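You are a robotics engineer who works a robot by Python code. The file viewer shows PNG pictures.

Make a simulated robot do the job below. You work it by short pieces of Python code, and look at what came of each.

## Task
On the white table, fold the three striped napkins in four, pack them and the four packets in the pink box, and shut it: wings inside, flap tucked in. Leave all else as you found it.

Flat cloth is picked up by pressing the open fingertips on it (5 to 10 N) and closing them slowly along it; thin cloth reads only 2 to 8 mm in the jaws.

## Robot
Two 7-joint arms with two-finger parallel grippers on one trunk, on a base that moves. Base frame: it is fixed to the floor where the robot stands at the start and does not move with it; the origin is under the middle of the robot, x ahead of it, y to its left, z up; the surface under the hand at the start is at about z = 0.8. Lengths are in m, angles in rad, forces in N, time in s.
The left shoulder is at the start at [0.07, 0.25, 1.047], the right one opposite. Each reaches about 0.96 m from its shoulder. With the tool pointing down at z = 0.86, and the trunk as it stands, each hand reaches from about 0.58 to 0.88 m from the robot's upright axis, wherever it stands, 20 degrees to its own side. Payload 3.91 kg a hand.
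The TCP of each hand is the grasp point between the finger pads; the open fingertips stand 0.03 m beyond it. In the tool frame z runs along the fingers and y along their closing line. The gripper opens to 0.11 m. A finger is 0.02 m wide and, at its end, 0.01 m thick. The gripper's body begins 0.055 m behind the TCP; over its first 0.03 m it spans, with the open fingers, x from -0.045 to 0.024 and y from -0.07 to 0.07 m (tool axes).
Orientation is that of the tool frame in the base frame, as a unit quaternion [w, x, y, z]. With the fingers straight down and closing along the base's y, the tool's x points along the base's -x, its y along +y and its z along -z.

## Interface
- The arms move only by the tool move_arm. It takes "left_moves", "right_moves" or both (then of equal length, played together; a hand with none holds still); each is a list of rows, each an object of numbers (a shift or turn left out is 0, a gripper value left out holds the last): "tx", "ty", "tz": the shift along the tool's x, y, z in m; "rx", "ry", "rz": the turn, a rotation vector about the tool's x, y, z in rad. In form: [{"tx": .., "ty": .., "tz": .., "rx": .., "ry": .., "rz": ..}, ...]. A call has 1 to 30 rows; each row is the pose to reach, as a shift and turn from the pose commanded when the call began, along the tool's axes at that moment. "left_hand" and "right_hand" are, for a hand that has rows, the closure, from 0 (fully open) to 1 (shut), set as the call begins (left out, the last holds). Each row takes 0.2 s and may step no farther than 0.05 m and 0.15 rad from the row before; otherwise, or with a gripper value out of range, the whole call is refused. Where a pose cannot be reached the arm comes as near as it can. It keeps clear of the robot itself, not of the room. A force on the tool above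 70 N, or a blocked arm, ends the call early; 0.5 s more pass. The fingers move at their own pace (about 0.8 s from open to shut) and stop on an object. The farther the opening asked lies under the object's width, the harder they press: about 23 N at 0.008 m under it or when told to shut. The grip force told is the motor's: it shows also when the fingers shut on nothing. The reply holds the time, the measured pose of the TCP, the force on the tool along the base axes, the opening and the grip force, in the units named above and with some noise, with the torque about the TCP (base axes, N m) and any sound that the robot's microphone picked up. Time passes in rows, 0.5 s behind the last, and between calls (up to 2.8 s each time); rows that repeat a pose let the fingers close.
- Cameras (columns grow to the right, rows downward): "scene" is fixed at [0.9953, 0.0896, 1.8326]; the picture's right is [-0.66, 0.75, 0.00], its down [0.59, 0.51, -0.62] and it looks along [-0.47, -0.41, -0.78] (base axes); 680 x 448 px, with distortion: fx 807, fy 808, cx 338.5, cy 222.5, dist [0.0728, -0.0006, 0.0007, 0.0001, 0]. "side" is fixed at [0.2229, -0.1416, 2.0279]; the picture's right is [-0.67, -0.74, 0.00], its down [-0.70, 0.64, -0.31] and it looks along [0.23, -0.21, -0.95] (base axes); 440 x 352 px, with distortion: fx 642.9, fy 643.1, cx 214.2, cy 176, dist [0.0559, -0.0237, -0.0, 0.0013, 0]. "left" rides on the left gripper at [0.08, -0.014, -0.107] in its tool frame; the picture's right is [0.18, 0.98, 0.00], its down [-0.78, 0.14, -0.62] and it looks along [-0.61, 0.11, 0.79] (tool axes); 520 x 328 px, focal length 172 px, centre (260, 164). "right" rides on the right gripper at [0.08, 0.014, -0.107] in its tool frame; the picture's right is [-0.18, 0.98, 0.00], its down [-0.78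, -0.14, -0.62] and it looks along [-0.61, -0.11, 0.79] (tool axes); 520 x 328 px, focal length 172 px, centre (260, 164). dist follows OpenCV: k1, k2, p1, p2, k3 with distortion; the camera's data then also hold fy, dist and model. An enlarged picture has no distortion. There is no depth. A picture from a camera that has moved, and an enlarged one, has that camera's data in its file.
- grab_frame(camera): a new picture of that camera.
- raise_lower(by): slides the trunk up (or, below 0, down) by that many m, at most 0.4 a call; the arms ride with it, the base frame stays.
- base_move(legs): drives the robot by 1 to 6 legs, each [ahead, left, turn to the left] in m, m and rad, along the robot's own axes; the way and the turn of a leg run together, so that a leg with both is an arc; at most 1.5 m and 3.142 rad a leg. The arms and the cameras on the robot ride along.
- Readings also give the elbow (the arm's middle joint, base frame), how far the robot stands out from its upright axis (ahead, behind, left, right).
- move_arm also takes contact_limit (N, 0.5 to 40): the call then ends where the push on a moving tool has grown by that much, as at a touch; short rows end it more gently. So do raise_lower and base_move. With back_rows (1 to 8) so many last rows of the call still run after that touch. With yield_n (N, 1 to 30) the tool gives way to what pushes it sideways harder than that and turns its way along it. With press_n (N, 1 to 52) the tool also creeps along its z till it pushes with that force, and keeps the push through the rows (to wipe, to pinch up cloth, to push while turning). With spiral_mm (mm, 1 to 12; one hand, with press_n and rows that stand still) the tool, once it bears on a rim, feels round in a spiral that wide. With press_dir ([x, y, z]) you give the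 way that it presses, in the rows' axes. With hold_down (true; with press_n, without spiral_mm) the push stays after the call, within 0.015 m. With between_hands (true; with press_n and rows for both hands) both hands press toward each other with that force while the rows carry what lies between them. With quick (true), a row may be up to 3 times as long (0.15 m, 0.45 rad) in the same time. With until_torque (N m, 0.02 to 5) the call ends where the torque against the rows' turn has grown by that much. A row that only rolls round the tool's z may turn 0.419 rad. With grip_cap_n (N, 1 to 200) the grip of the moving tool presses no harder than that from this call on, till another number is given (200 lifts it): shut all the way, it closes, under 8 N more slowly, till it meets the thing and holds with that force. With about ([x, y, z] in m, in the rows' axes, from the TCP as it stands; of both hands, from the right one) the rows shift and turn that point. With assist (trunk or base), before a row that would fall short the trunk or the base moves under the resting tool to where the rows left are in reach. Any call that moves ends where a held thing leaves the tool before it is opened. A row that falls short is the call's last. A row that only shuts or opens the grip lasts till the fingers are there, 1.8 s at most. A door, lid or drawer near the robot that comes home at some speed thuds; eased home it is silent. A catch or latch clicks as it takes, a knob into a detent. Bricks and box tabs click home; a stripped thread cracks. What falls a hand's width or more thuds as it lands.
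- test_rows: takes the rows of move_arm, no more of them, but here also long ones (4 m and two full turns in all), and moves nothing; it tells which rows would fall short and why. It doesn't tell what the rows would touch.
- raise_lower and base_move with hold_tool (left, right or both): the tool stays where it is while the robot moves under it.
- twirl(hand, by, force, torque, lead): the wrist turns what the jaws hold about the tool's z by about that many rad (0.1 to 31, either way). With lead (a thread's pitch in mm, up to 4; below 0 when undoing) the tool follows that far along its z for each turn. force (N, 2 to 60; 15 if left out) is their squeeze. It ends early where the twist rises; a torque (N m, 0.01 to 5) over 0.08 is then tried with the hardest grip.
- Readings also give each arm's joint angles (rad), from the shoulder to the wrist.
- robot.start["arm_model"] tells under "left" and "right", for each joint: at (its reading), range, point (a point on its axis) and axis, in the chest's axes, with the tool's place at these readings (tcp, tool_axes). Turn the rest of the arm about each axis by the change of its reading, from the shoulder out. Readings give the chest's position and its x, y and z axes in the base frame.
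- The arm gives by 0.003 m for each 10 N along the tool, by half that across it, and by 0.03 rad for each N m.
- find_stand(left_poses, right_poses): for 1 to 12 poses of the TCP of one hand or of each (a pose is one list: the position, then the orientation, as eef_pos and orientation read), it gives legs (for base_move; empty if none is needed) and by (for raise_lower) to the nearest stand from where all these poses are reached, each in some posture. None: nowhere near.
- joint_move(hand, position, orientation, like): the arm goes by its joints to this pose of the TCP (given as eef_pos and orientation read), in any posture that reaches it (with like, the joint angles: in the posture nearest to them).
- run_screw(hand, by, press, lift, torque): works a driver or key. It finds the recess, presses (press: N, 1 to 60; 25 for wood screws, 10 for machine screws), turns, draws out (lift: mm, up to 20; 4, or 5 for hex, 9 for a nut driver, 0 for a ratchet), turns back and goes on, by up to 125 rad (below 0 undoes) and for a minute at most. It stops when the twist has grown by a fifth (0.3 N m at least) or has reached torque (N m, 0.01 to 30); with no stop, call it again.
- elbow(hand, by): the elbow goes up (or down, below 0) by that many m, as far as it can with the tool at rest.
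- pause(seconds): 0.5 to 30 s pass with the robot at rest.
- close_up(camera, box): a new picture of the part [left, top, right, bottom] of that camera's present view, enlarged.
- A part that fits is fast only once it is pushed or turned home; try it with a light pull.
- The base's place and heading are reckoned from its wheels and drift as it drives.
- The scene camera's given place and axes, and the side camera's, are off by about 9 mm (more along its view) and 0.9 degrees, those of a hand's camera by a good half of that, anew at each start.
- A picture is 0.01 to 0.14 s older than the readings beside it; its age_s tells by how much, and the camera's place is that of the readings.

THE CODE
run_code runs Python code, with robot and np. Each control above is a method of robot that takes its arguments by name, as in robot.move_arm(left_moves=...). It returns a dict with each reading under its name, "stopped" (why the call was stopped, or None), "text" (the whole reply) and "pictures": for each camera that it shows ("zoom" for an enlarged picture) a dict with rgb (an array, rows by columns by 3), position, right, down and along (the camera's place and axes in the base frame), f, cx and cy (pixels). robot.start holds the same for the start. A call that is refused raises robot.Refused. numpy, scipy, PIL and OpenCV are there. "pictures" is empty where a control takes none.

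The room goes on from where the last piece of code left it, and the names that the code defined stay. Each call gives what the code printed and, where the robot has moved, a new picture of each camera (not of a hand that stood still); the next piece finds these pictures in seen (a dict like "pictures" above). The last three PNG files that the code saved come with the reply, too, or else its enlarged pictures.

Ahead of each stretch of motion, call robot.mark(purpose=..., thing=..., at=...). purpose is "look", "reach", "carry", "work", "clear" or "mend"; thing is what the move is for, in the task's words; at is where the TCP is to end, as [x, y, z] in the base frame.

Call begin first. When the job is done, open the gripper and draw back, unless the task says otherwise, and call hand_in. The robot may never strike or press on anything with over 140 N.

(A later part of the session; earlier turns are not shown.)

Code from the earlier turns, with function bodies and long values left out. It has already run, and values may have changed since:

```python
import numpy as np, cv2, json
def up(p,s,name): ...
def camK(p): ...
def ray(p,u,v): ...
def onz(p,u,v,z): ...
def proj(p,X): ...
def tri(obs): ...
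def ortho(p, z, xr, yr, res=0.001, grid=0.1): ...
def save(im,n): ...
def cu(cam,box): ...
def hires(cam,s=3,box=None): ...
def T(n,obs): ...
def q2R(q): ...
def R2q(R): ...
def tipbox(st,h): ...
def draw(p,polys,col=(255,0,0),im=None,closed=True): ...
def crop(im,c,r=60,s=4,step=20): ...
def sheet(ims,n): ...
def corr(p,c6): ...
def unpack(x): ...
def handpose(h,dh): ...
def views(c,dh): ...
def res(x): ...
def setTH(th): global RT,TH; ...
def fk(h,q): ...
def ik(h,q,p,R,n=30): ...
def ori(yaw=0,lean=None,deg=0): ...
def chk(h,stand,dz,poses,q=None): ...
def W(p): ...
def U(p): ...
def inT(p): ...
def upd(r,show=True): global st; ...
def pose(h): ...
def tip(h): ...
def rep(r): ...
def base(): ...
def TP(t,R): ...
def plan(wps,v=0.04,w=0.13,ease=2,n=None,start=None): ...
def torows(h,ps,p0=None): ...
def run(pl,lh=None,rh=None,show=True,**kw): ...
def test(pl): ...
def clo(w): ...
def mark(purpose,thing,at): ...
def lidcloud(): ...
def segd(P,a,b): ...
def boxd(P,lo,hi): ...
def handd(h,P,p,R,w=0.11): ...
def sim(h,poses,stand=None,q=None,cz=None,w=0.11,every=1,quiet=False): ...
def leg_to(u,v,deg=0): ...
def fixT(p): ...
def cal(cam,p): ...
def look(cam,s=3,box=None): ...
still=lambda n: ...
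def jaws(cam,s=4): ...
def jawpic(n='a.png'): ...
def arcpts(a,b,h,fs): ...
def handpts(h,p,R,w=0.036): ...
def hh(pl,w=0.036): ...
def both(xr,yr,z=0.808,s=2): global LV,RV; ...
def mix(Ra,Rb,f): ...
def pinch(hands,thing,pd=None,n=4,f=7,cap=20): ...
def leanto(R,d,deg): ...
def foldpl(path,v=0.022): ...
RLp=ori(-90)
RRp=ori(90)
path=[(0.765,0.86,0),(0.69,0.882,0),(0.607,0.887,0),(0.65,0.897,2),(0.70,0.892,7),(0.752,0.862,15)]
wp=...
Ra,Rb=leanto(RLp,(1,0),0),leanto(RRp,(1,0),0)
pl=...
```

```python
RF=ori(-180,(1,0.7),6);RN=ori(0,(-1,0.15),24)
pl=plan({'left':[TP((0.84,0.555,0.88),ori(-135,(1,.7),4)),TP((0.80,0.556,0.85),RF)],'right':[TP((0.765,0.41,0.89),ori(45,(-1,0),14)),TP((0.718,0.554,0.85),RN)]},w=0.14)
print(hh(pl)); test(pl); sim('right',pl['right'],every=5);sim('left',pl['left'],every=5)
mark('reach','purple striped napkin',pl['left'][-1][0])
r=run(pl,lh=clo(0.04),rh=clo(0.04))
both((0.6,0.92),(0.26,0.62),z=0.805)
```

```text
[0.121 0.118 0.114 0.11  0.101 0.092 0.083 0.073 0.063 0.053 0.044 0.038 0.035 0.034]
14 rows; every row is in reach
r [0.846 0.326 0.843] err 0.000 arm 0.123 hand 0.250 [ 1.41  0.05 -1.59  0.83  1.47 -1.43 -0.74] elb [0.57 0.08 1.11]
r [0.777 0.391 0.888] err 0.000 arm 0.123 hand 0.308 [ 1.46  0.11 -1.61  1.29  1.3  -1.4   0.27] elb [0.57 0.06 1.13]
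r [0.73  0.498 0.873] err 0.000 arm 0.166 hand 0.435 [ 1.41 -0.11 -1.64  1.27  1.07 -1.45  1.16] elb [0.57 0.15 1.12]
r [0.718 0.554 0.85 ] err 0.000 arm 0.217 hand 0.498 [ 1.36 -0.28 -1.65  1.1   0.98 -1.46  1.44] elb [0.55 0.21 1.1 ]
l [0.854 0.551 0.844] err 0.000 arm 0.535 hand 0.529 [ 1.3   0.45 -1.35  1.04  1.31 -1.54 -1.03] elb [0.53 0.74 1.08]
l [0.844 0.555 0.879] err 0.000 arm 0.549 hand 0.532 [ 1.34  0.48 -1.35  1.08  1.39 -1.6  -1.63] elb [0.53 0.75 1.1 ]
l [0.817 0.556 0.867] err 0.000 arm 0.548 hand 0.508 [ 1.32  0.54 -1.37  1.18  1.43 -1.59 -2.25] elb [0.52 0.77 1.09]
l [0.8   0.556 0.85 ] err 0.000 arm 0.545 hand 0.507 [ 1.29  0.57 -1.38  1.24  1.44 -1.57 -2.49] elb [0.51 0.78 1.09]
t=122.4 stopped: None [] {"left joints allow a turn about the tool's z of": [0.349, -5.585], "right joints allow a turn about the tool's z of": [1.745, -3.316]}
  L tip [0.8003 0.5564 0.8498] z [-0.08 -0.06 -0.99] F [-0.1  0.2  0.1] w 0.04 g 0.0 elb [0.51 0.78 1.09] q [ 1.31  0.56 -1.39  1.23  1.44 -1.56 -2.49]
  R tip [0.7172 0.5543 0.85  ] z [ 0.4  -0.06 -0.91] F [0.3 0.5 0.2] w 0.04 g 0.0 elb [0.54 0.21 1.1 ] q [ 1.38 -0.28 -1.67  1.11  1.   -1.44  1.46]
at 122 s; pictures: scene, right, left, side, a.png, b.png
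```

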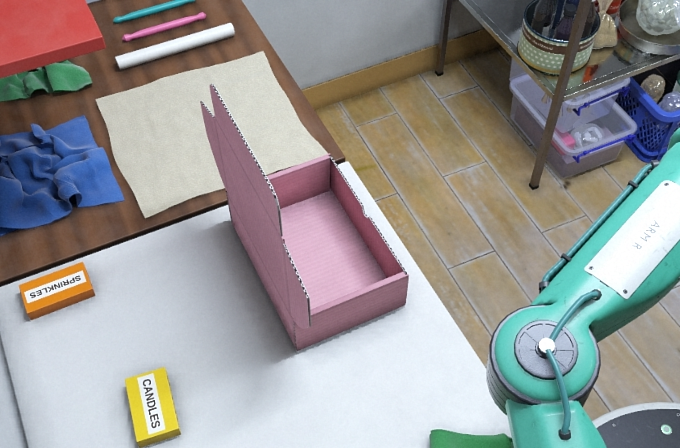

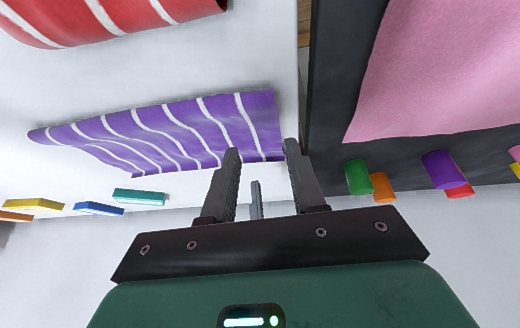

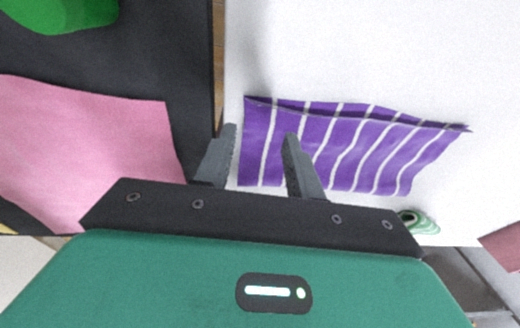

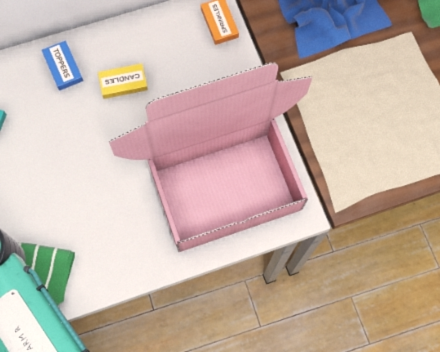

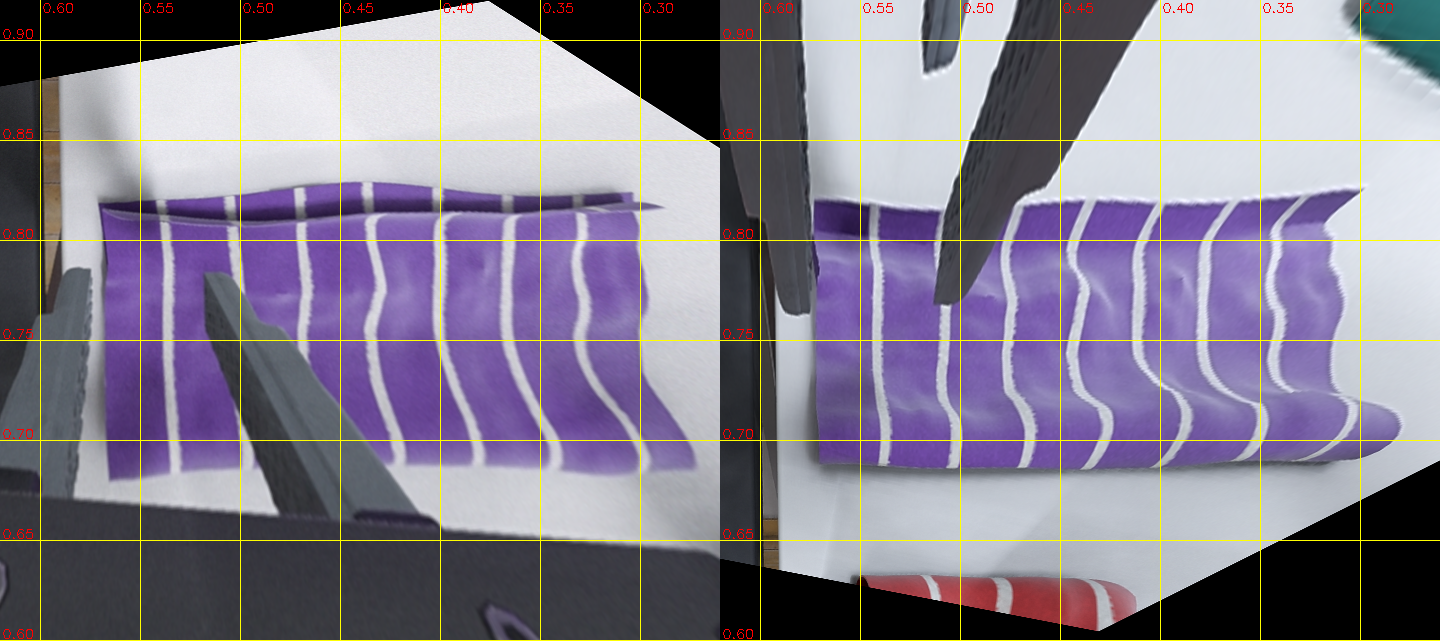

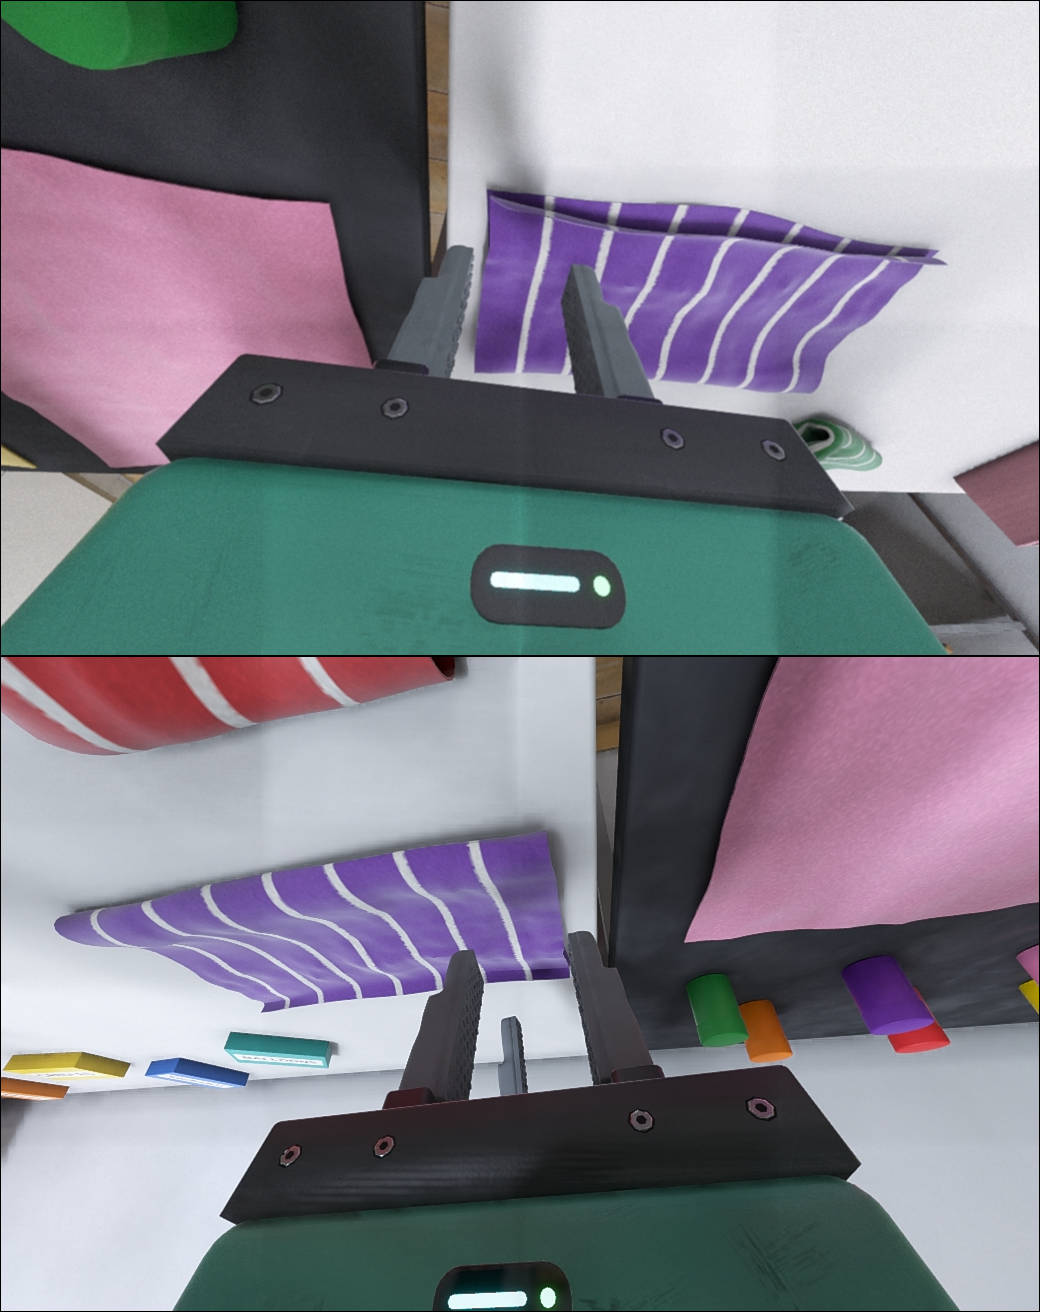

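```python
pl=plan({'left':[TP((0.791,0.552,0.83),RF),TP((0.791,0.552,0.809),RF)],'right':[TP((0.714,0.554,0.83),RN),TP((0.714,0.554,0.809),RN)]},v=0.03,ease=1)
print(hh(pl)); test(pl)
mark('reach','purple striped napkin',pl['left'][-1][0])
r=run(pl,show=False)
r=pinch(['left','right'],'purple striped napkin',pd=[0.25,0,0.968])
both((0.6,0.92),(0.26,0.62),z=0.804); jawpic('b.png')
```

```text
[0.032 0.029 0.029]
3 rows; every row is in reach
t=124.4 stopped: None [] {'left_mean force': [-0.14, 0.55, 2.84], 'right_mean force': [0.09, -0.56, 2.73], "left joints allow a turn about the tool's z of": [0.524, -5.585], "right joints allow a turn about the tool's z of": [1.745, -4.538]}
  L tip [0.7913 0.5514 0.8062] z [-0.08 -0.06 -0.99] F [-0.9  1.3  6.3] w 0.04 g 0.8 elb [0.5  0.77 1.07] q [ 1.24  0.55 -1.4   1.23  1.4  -1.5  -2.49]
  R tip [0.7149 0.5538 0.8051] z [ 0.4  -0.06 -0.91] F [ 0.  -1.9  8.3] w 0.0396 g 0.0 elb [0.54 0.21 1.08] q [ 1.32 -0.29 -1.73  1.06  0.96 -1.38  1.47]
t=126.6 stopped: None [] {'left_mean force': [-0.21, 1.06, 8.12], 'right_mean force': [-0.02, -1.36, 7.53], "left joints allow a turn about the tool's z of": [0.524, -5.585], "right joints allow a turn about the tool's z of": [1.745, -4.538]}
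  L tip [0.792  0.5505 0.808 ] z [-0.08 -0.06 -0.99] F [-0.7  0.7  7.4] w 0.0032 g 18.5 elb [0.5  0.77 1.07] q [ 1.24  0.56 -1.39  1.23  1.41 -1.5  -2.49]
  R tip [0.7153 0.5535 0.805 ] z [ 0.41 -0.06 -0.91] F [ 0.4 -1.3  7.2] w 0.0024 g 23.1 elb [0.54 0.21 1.08] q [ 1.32 -0.29 -1.73  1.06  0.96 -1.38  1.46]
at 127 s; pictures: scene, right, left, side, a.png, b.png
```

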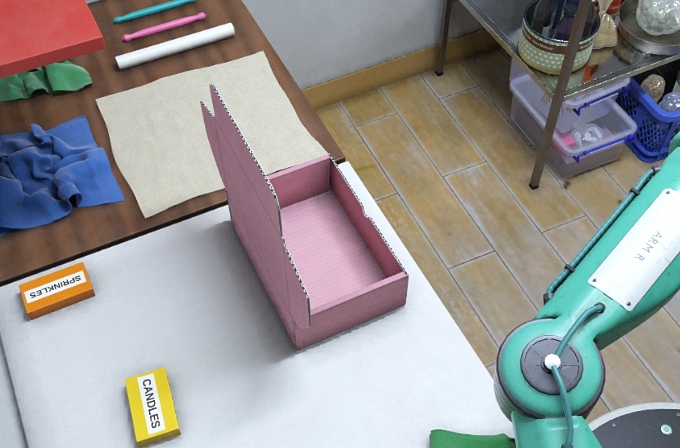

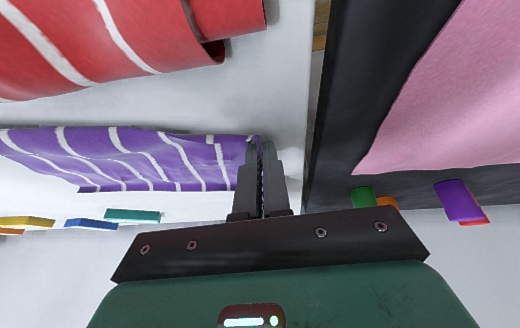

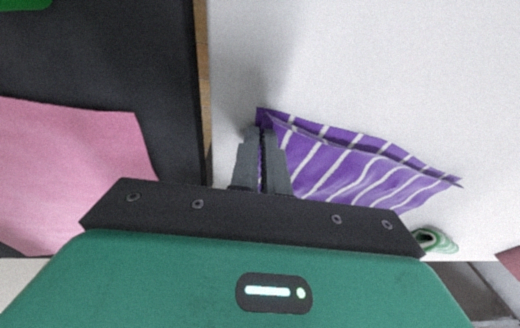

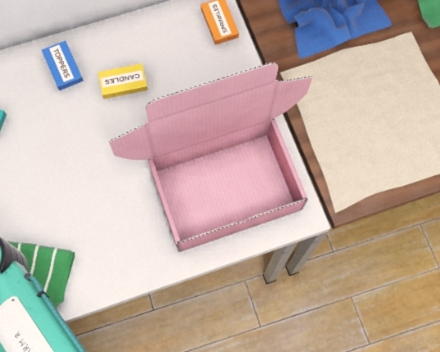

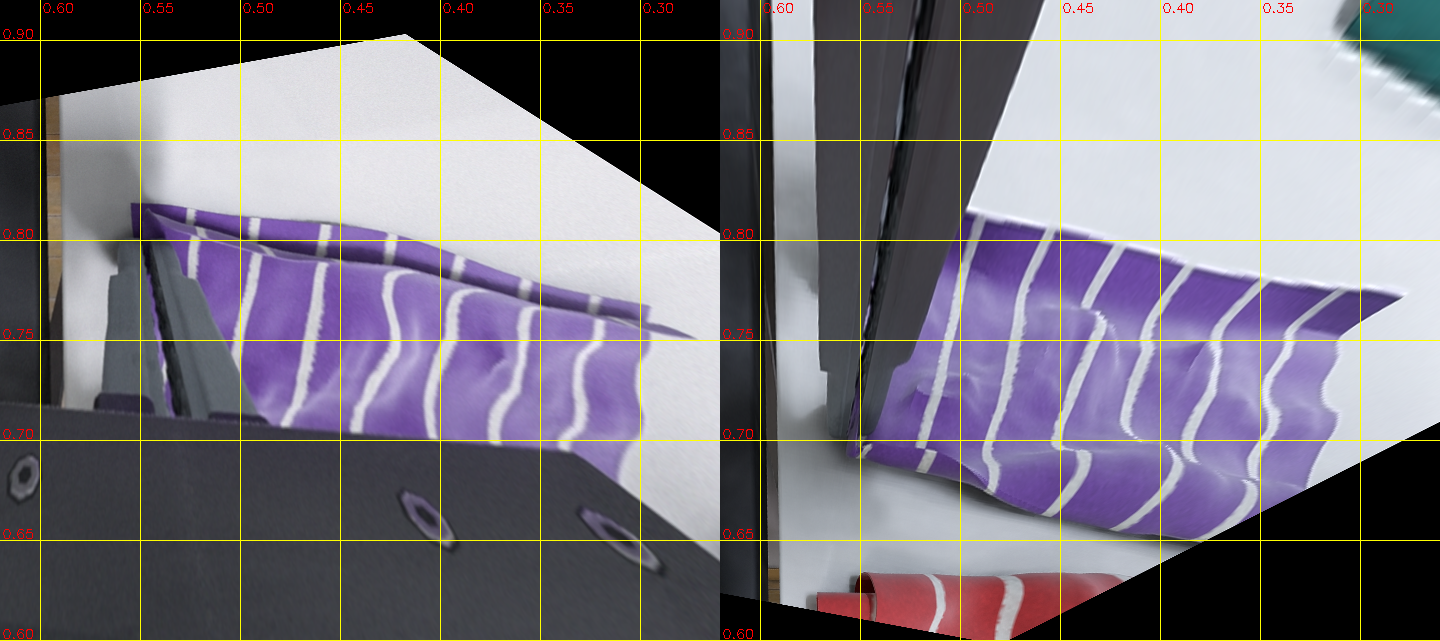

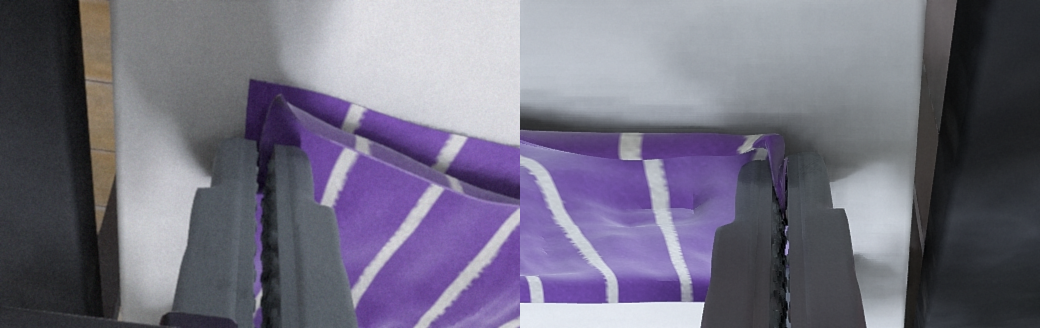

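```python
RF=ori(-180,(1,-0.35),5)
mark('mend','purple striped napkin',(0.789,0.537,0.838))
r=upd(robot.move_arm(left_moves=still(1),left_hand=clo(0.016),grip_cap_n=200),False)
pl=plan({'left':[TP((0.791,0.549,0.828),RF),TP((0.789,0.538,0.828),RF)]},v=0.02,ease=0)
r=run(pl,lh=clo(0.04),show=False)
r=run(plan({'left':[TP((0.789,0.538,0.809),RF)]},v=0.02,ease=1))
r=upd(robot.move_arm(left_moves=still(4),press_n=8))
LV=look('left',3,[150,50,450,250]); save(LV['rgb'],'a.png')
```

```text
t=130.0 stopped: None [] {"left joints allow a turn about the tool's z of": [0.524, -4.363]}
  L tip [0.7885 0.5379 0.8091] z [-0.08  0.03 -1.  ] F [-0.1  0.3  0.3] w 0.04 g 0.0 elb [0.51 0.76 1.07] q [ 1.26  0.51 -1.43  1.24  1.35 -1.56 -2.43]
  R tip [0.7153 0.5536 0.8049] z [ 0.41 -0.06 -0.91] F [-0.  -0.8  6.9] w 0.0024 g 22.8 elb [0.54 0.21 1.08] q [ 1.32 -0.29 -1.73  1.06  0.96 -1.38  1.46]
t=130.9 stopped: None [] {'left_mean force': [0.16, 0.47, 4.95], 'right_mean force': [0.11, -1.14, 6.82], "left joints allow a turn about the tool's z of": [0.524, -3.84]}
  L tip [0.7888 0.5378 0.8059] z [-0.08  0.02 -1.  ] F [-0.1  1.1  8.4] w 0.0396 g 0.0 elb [0.51 0.76 1.07] q [ 1.26  0.51 -1.42  1.23  1.35 -1.54 -2.43]
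  R tip [0.7153 0.5536 0.805 ] z [ 0.41 -0.06 -0.91] F [ 0.8 -0.8  7.2] w 0.0024 g 23.0 elb [0.54 0.21 1.08] q [ 1.32 -0.29 -1.73  1.06  0.96 -1.38  1.46]
at 131 s; pictures: scene, left, side, a.png
```

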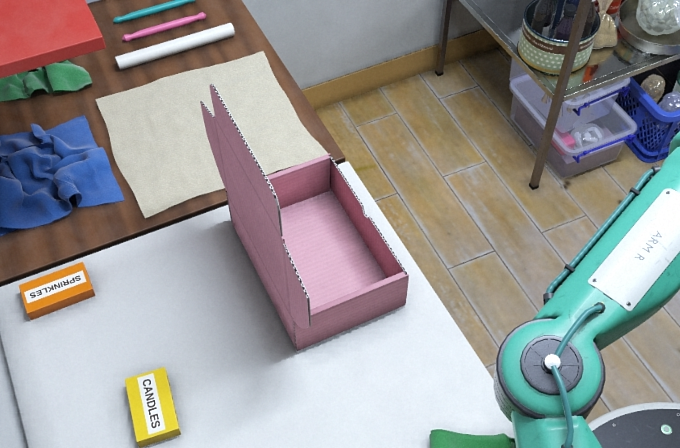

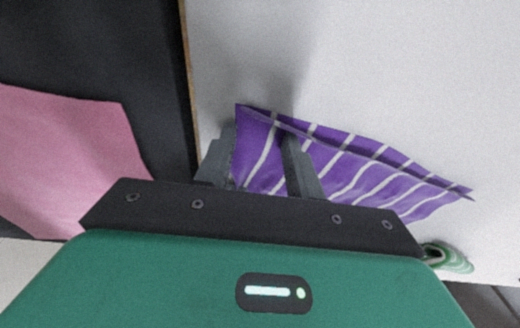

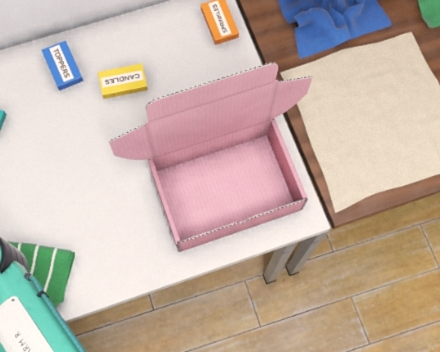

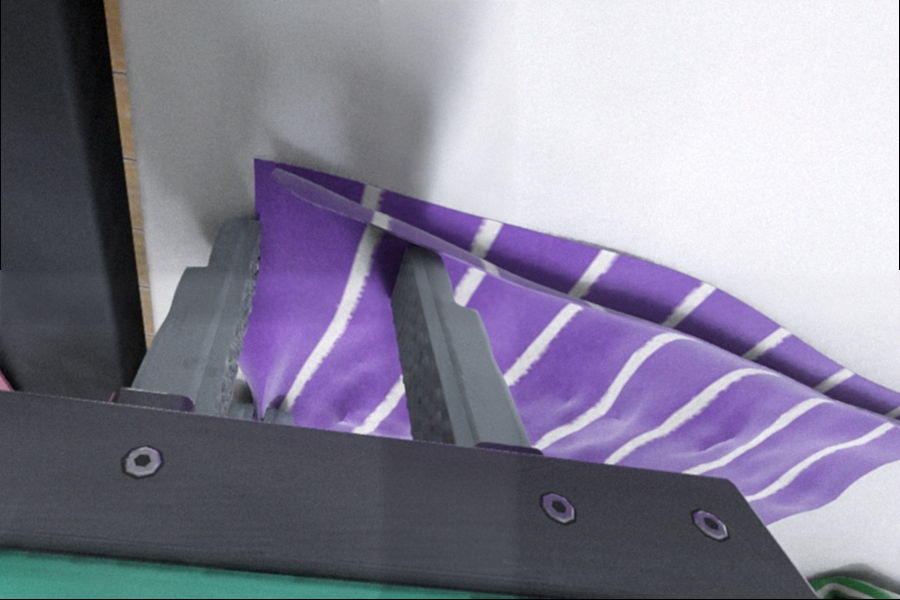

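```python
r=upd(robot.move_arm(left_moves=still(4),press_n=8,left_hand=1,grip_cap_n=20))
both((0.6,0.92),(0.26,0.62),z=0.804); jawpic('b.png')
```

```text
t=133.0 stopped: None [] {'left_mean force': [-1.13, 0.22, 8.18], 'right_mean force': [0.56, -1.16, 6.83], "left joints allow a turn about the tool's z of": [0.524, -3.84]}
  L tip [0.7884 0.5374 0.8058] z [-0.09  0.03 -1.  ] F [-1.6 -0.4  9. ] w 0.0048 g 19.3 elb [0.51 0.76 1.07] q [ 1.26  0.51 -1.43  1.23  1.35 -1.55 -2.44]
  R tip [0.7155 0.5535 0.8051] z [ 0.41 -0.06 -0.91] F [ 1.1 -0.9  6.2] w 0.0024 g 23.0 elb [0.54 0.21 1.08] q [ 1.32 -0.29 -1.73  1.06  0.96 -1.38  1.46]
at 133 s; pictures: scene, left, side, a.png, b.png
```

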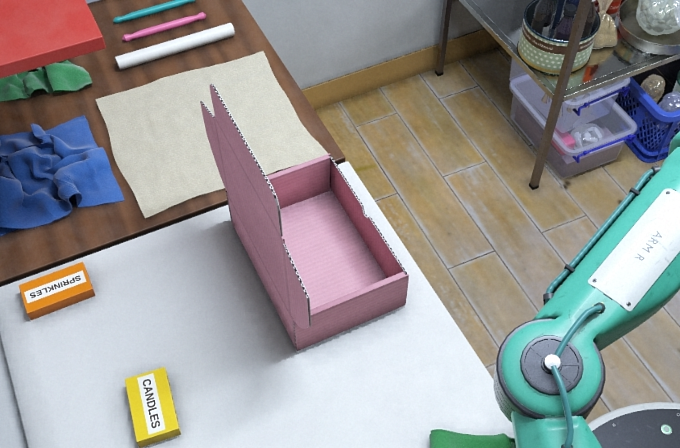

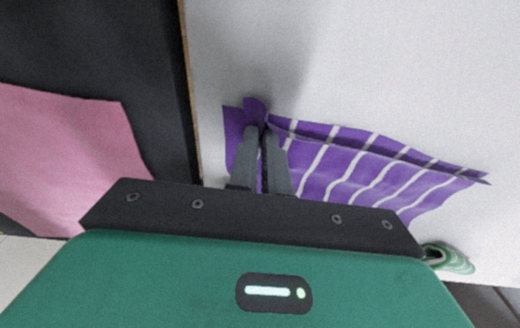

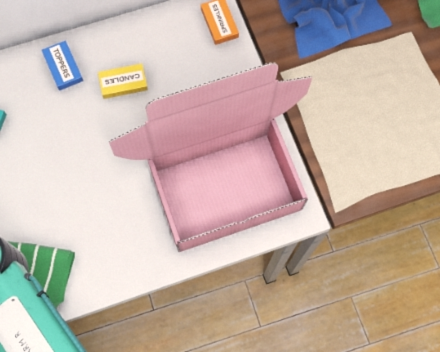

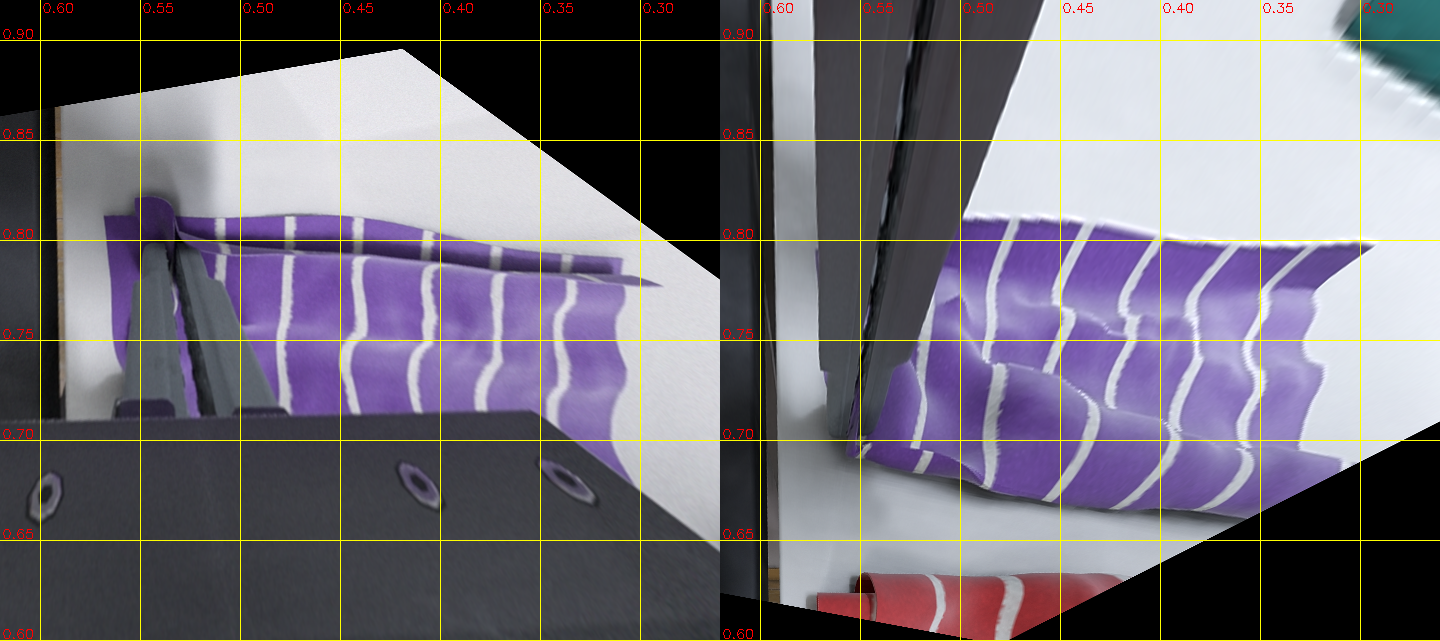

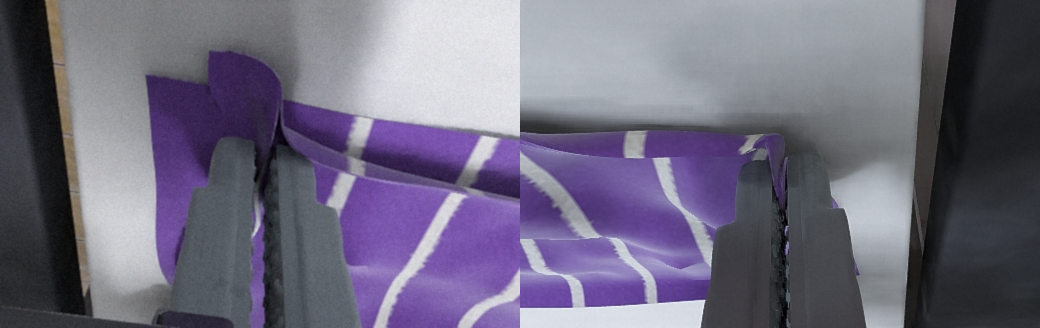

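```python
RF=leanto(ori(-180,(1,0),4),(0,1),1.5)
mark('mend','purple striped napkin',(0.789,0.54,0.836))
r=upd(robot.move_arm(left_moves=still(1),left_hand=clo(0.016),grip_cap_n=200),False)
r=run(plan({'left':[TP((0.7885,0.539,0.824),RF)]},v=0.02,ease=1),lh=clo(0.04),show=False)
jawpic('c.png')
r=run(plan({'left':[TP((0.7885,0.5395,0.809),RF)]},v=0.02,ease=1),show=False)
r=upd(robot.move_arm(left_moves=still(4),press_n=9))
LV=look('left',3,[150,50,450,250]); save(LV['rgb'],'a.png')
```

```text
t=137.2 stopped: None [] {'left_mean force': [-0.19, 0.15, 5.27], 'right_mean force': [0.57, -0.76, 6.57], "left joints allow a turn about the tool's z of": [0.524, -4.712]}
  L tip [0.7884 0.5395 0.8054] z [-0.07 -0.02 -1.  ] F [-0.7 -0.2  9.7] w 0.04 g 0.1 elb [0.51 0.77 1.06] q [ 1.24  0.53 -1.4   1.25  1.35 -1.52 -2.44]
  R tip [0.7153 0.5536 0.8051] z [ 0.41 -0.06 -0.91] F [ 1.2 -0.5  6.7] w 0.0024 g 23.1 elb [0.54 0.21 1.08] q [ 1.32 -0.29 -1.73  1.06  0.96 -1.38  1.46]
at 137 s; pictures: scene, left, side, c.png, a.png
```

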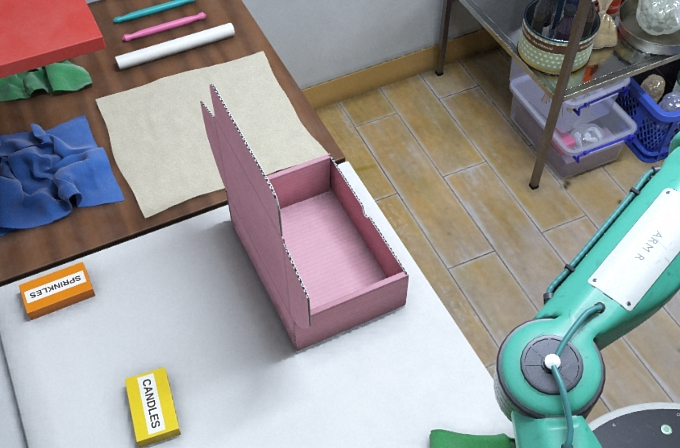

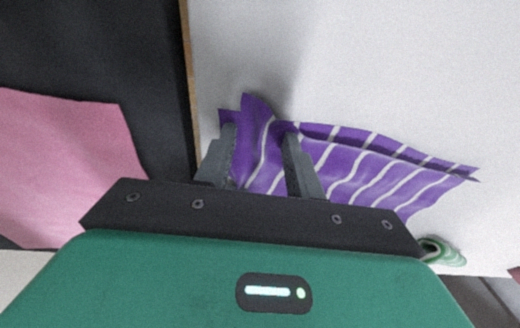

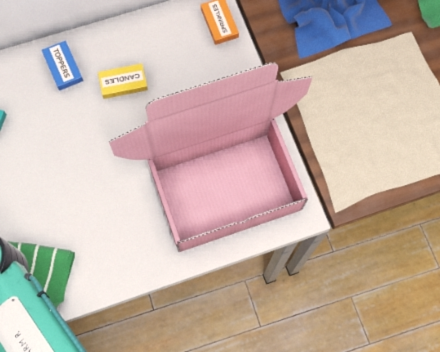

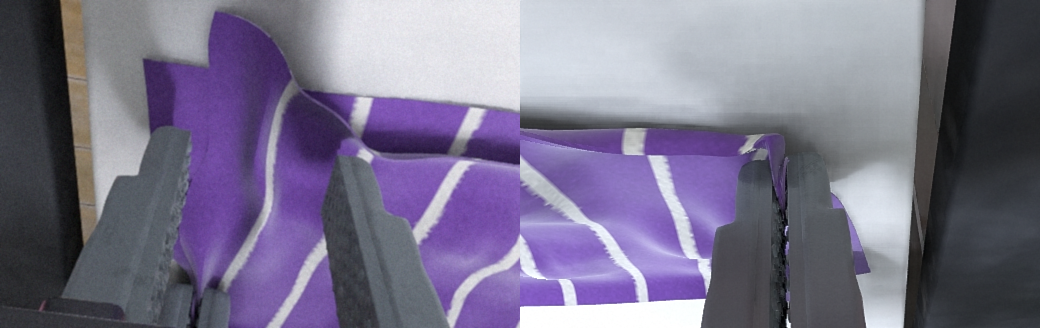

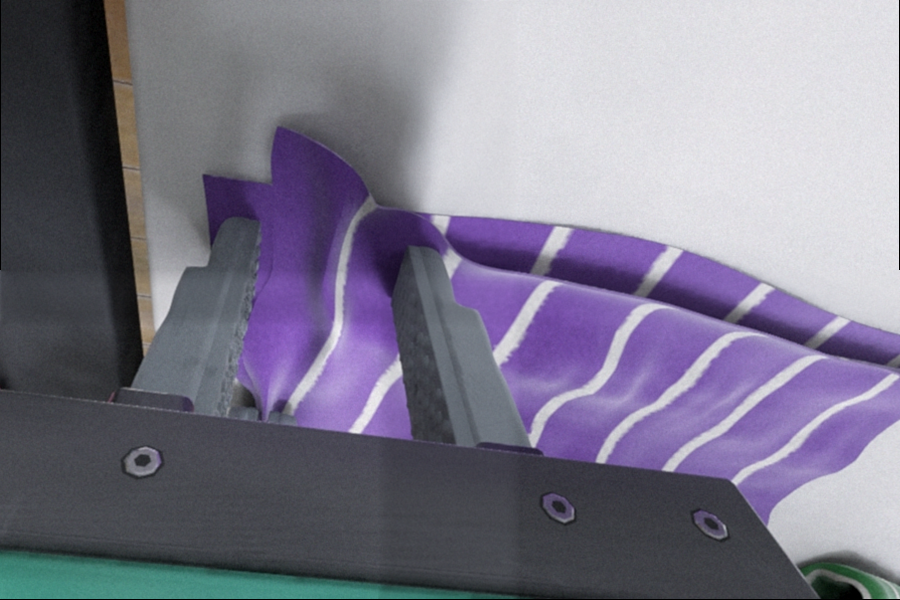

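```python
r=upd(robot.move_arm(left_moves=still(4),press_n=9,left_hand=1,grip_cap_n=20))
both((0.6,0.92),(0.26,0.62),z=0.804); jawpic('b.png')
```

```text
t=139.4 stopped: None [] {'left_mean force': [0.36, 1.64, 9.21], 'right_mean force': [0.54, -1.13, 6.79], "left joints allow a turn about the tool's z of": [0.524, -4.712]}
  L tip [0.7887 0.5397 0.8054] z [-0.07 -0.02 -1.  ] F [-0.1  2.2  8.2] w 0.0028 g 22.9 elb [0.51 0.77 1.06] q [ 1.24  0.53 -1.4   1.25  1.35 -1.52 -2.44]
  R tip [0.7155 0.5536 0.805 ] z [ 0.41 -0.06 -0.91] F [ 0.8 -1.2  7. ] w 0.0024 g 23.0 elb [0.54 0.21 1.08] q [ 1.32 -0.29 -1.73  1.06  0.96 -1.38  1.46]
at 139 s; pictures: scene, left, side, a.png, b.png
```

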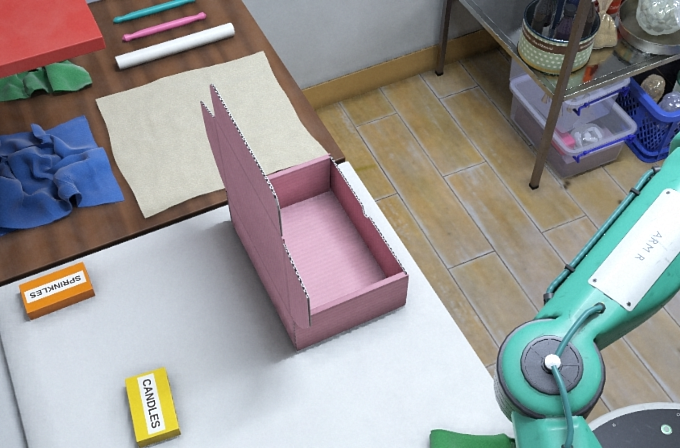

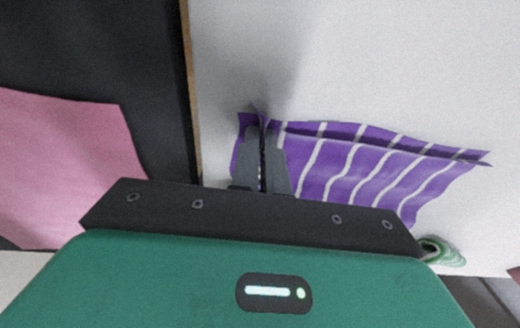

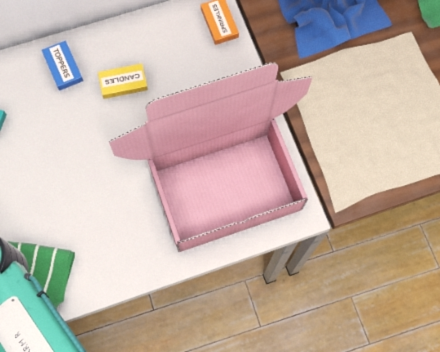

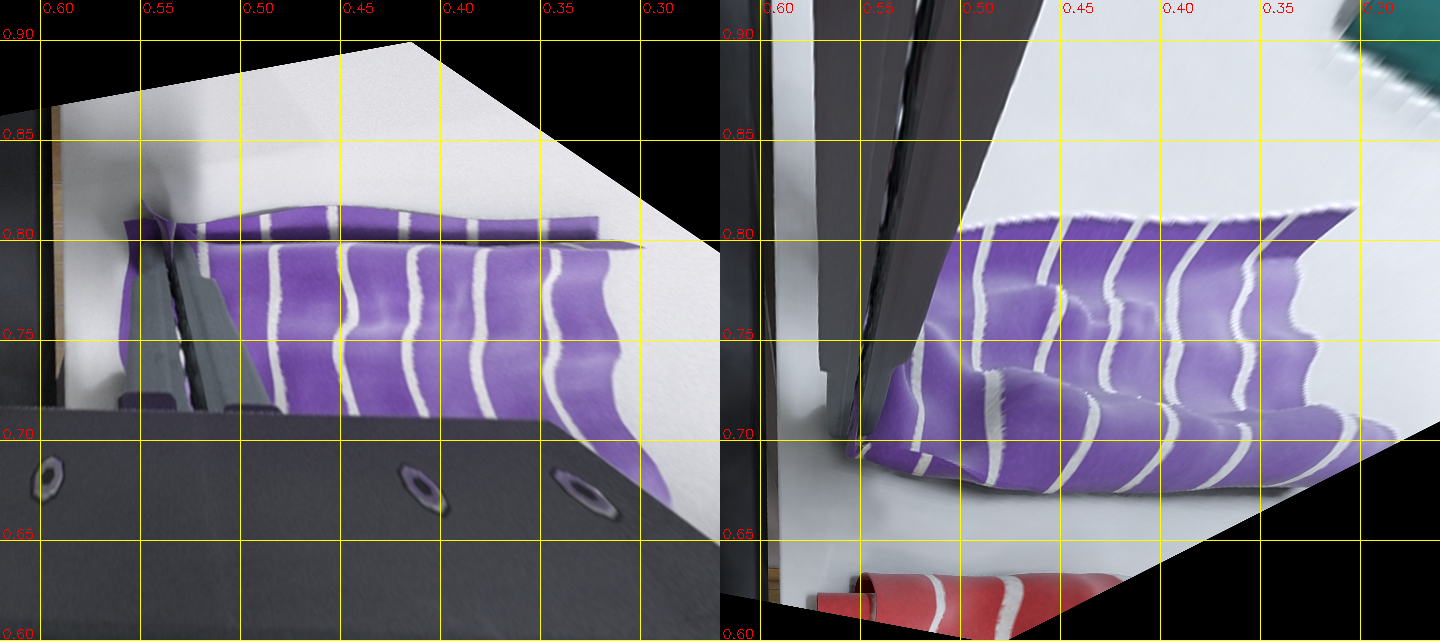

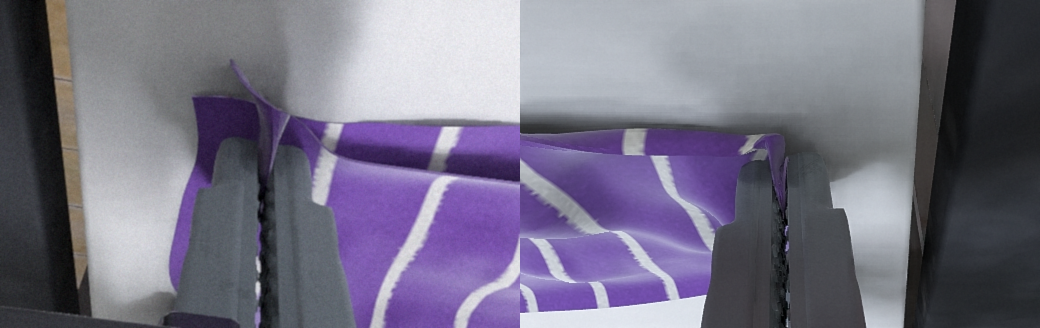

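```python
aL,aR=tip('left'),tip('right'); RL0,RR0=RF,RN; dS=np.array([0,-1.,0])
def arcw(a,R,c,r,ths):
    return [TP((a[0],c+r*np.cos(np.radians(t))*(0.93 if t<90 else 1),a[2]+r*1.03*np.sin(np.radians(t))),leanto(R,dS,max(0,(t-40)*0.19))) for t in ths]
ths=(28,58,90,120,145)
pl=plan({'left':arcw(aL,RL0,0.452,0.089,ths),'right':arcw(aR,RR0,0.452,0.102,ths)},v=0.022,ease=1)
print(hh(pl,0.01)); test(pl)
mark('work','purple striped napkin',pl['left'][-1][0])
r=run(pl); both((0.62,0.9),(0.26,0.54),z=0.804); jawpic('c.png')
```

```text
[0.025 0.025 0.025 0.025 0.025 0.025 0.025 0.025 0.025 0.025 0.025 0.025 0.025 0.025]
14 rows; every row is in reach
t=143.4 stopped: None [] {"left joints allow a turn about the tool's z of": [0.698, -5.236], "right joints allow a turn about the tool's z of": [1.571, -3.142]}
  L tip [0.7873 0.3793 0.8545] z [-0.08  0.32 -0.95] F [-1.3 -0.2  0.5] w 0.0024 g 22.4 elb [0.56 0.59 1.1 ] q [ 1.38  0.09 -1.53  1.01  1.26 -1.79 -2.21]
  R tip [0.7147 0.3682 0.8615] z [ 0.4   0.25 -0.88] F [ 0.5  0.4 -0.4] w 0.0024 g 22.9 elb [ 0.54 -0.05  1.08] q [ 1.31  0.37 -1.57  1.76  0.93 -1.2   1.54]
at 143 s; pictures: scene, right, left, side, a.png, b.png, c.png
```

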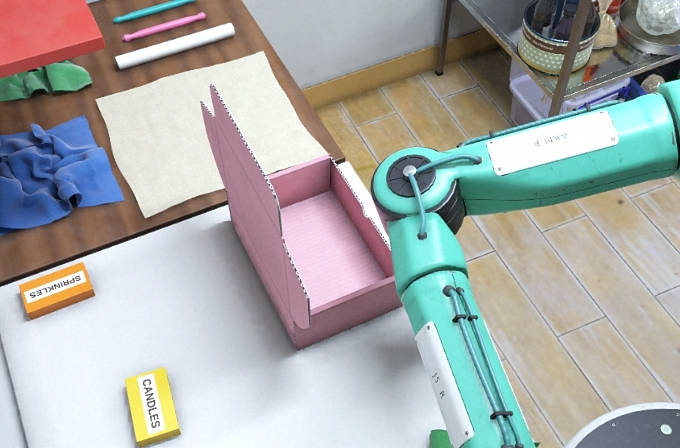

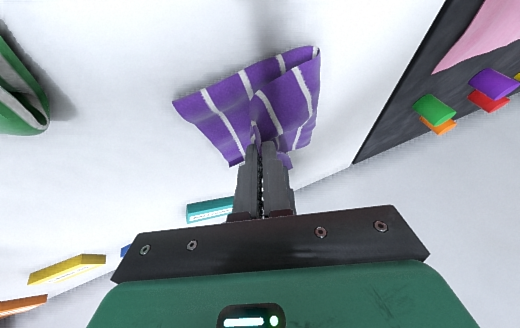

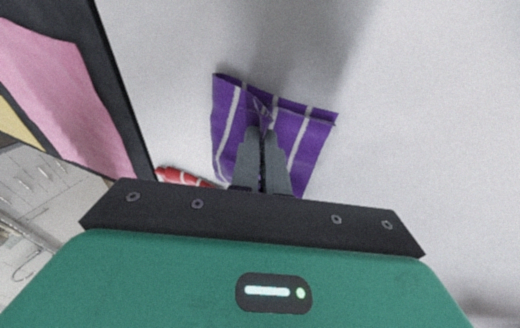

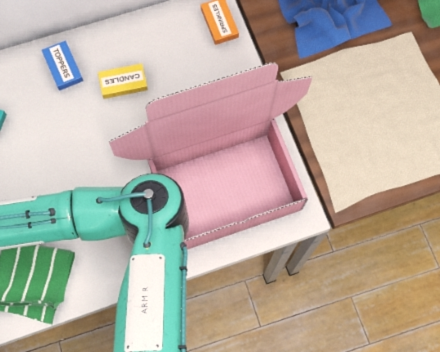

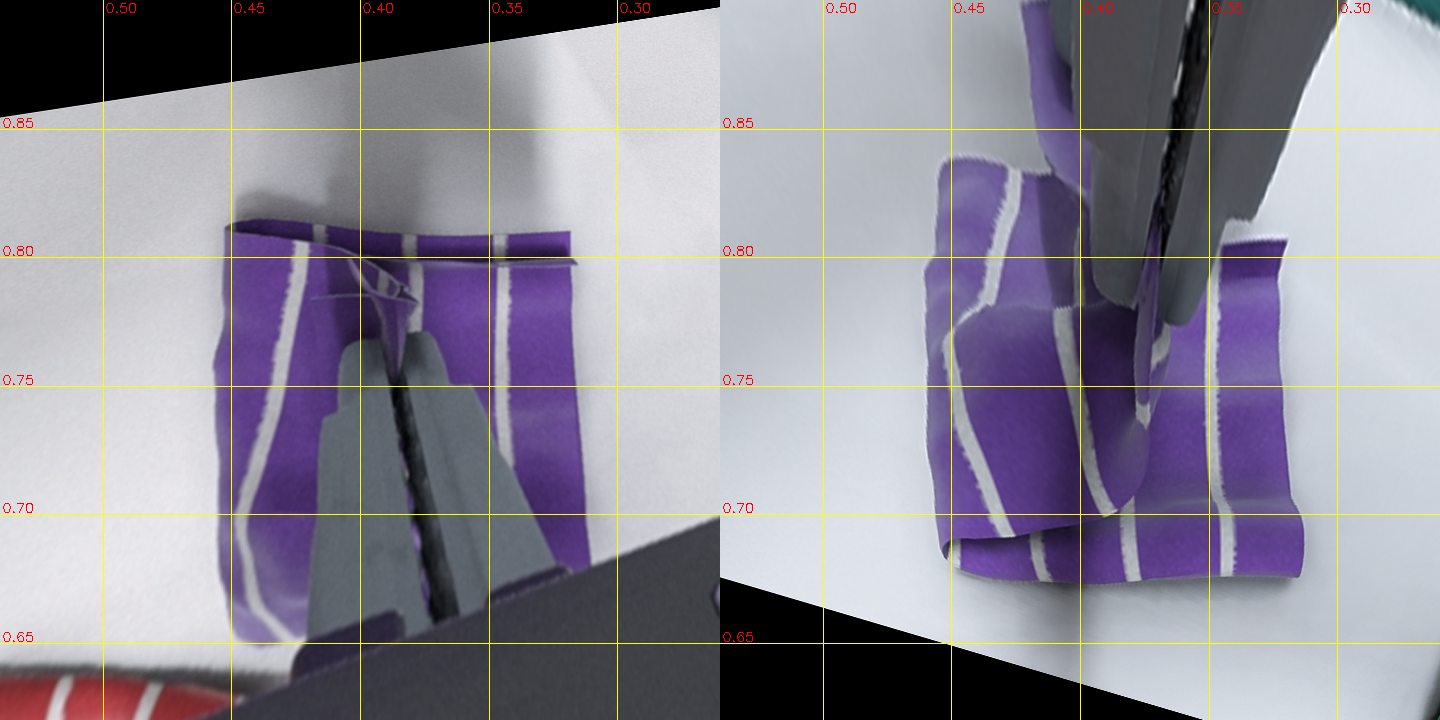

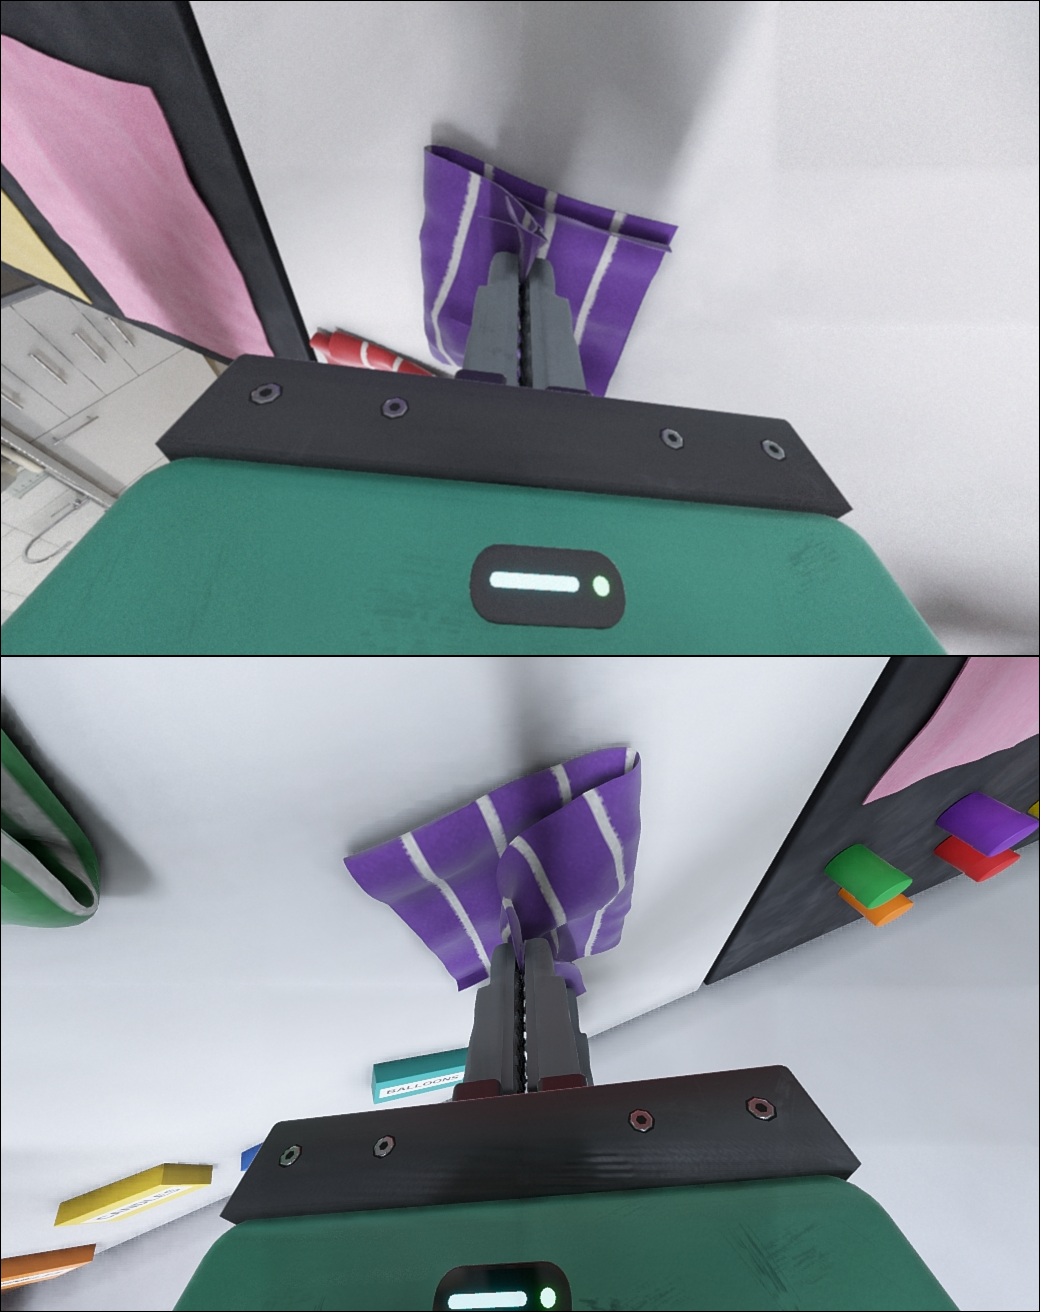

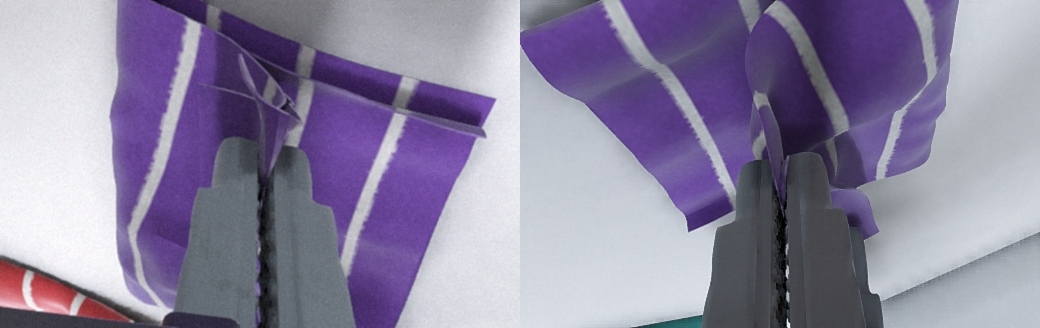

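```python
RLf,RRf=leanto(RL0,dS,24),leanto(RR0,dS,24)
pl=plan({'left':[TP((0.789,0.365,0.828),RLf)],'right':[TP((0.713,0.352,0.831),RRf)]},v=0.02,ease=1); test(pl)
mark('work','purple striped napkin',pl['left'][-1][0])
r=run(pl,show=False)
mark('clear','purple striped napkin',pl['left'][-1][0])
r=upd(robot.move_arm(left_moves=still(1),right_moves=still(1),left_hand=clo(0.036),right_hand=clo(0.036),grip_cap_n=200))
both((0.62,0.9),(0.26,0.54),z=0.806); jawpic('c.png')
```

```text
3 rows; every row is in reach
t=144.9 stopped: None [] {'left_mean force': [-1.69, 0.27, 0.31], 'right_mean force': [0.78, 0.1, 0.04], "left joints allow a turn about the tool's z of": [0.698, -5.411], "right joints allow a turn about the tool's z of": [1.571, -3.142]}
  L tip [0.7899 0.3648 0.828 ] z [-0.07  0.38 -0.92] F [-0.9  0.2  0.2] w 0.0356 g 0.1 elb [0.56 0.56 1.09] q [ 1.35  0.   -1.57  0.9   1.21 -1.78 -2.22]
  R tip [0.7133 0.3521 0.8307] z [ 0.4   0.32 -0.86] F [ 0.2  0.1 -0.1] w 0.0364 g 0.0 elb [ 0.52 -0.07  1.05] q [ 1.24  0.44 -1.56  1.78  0.87 -1.09  1.54]
at 145 s; pictures: scene, right, left, side, a.png, b.png, c.png
```

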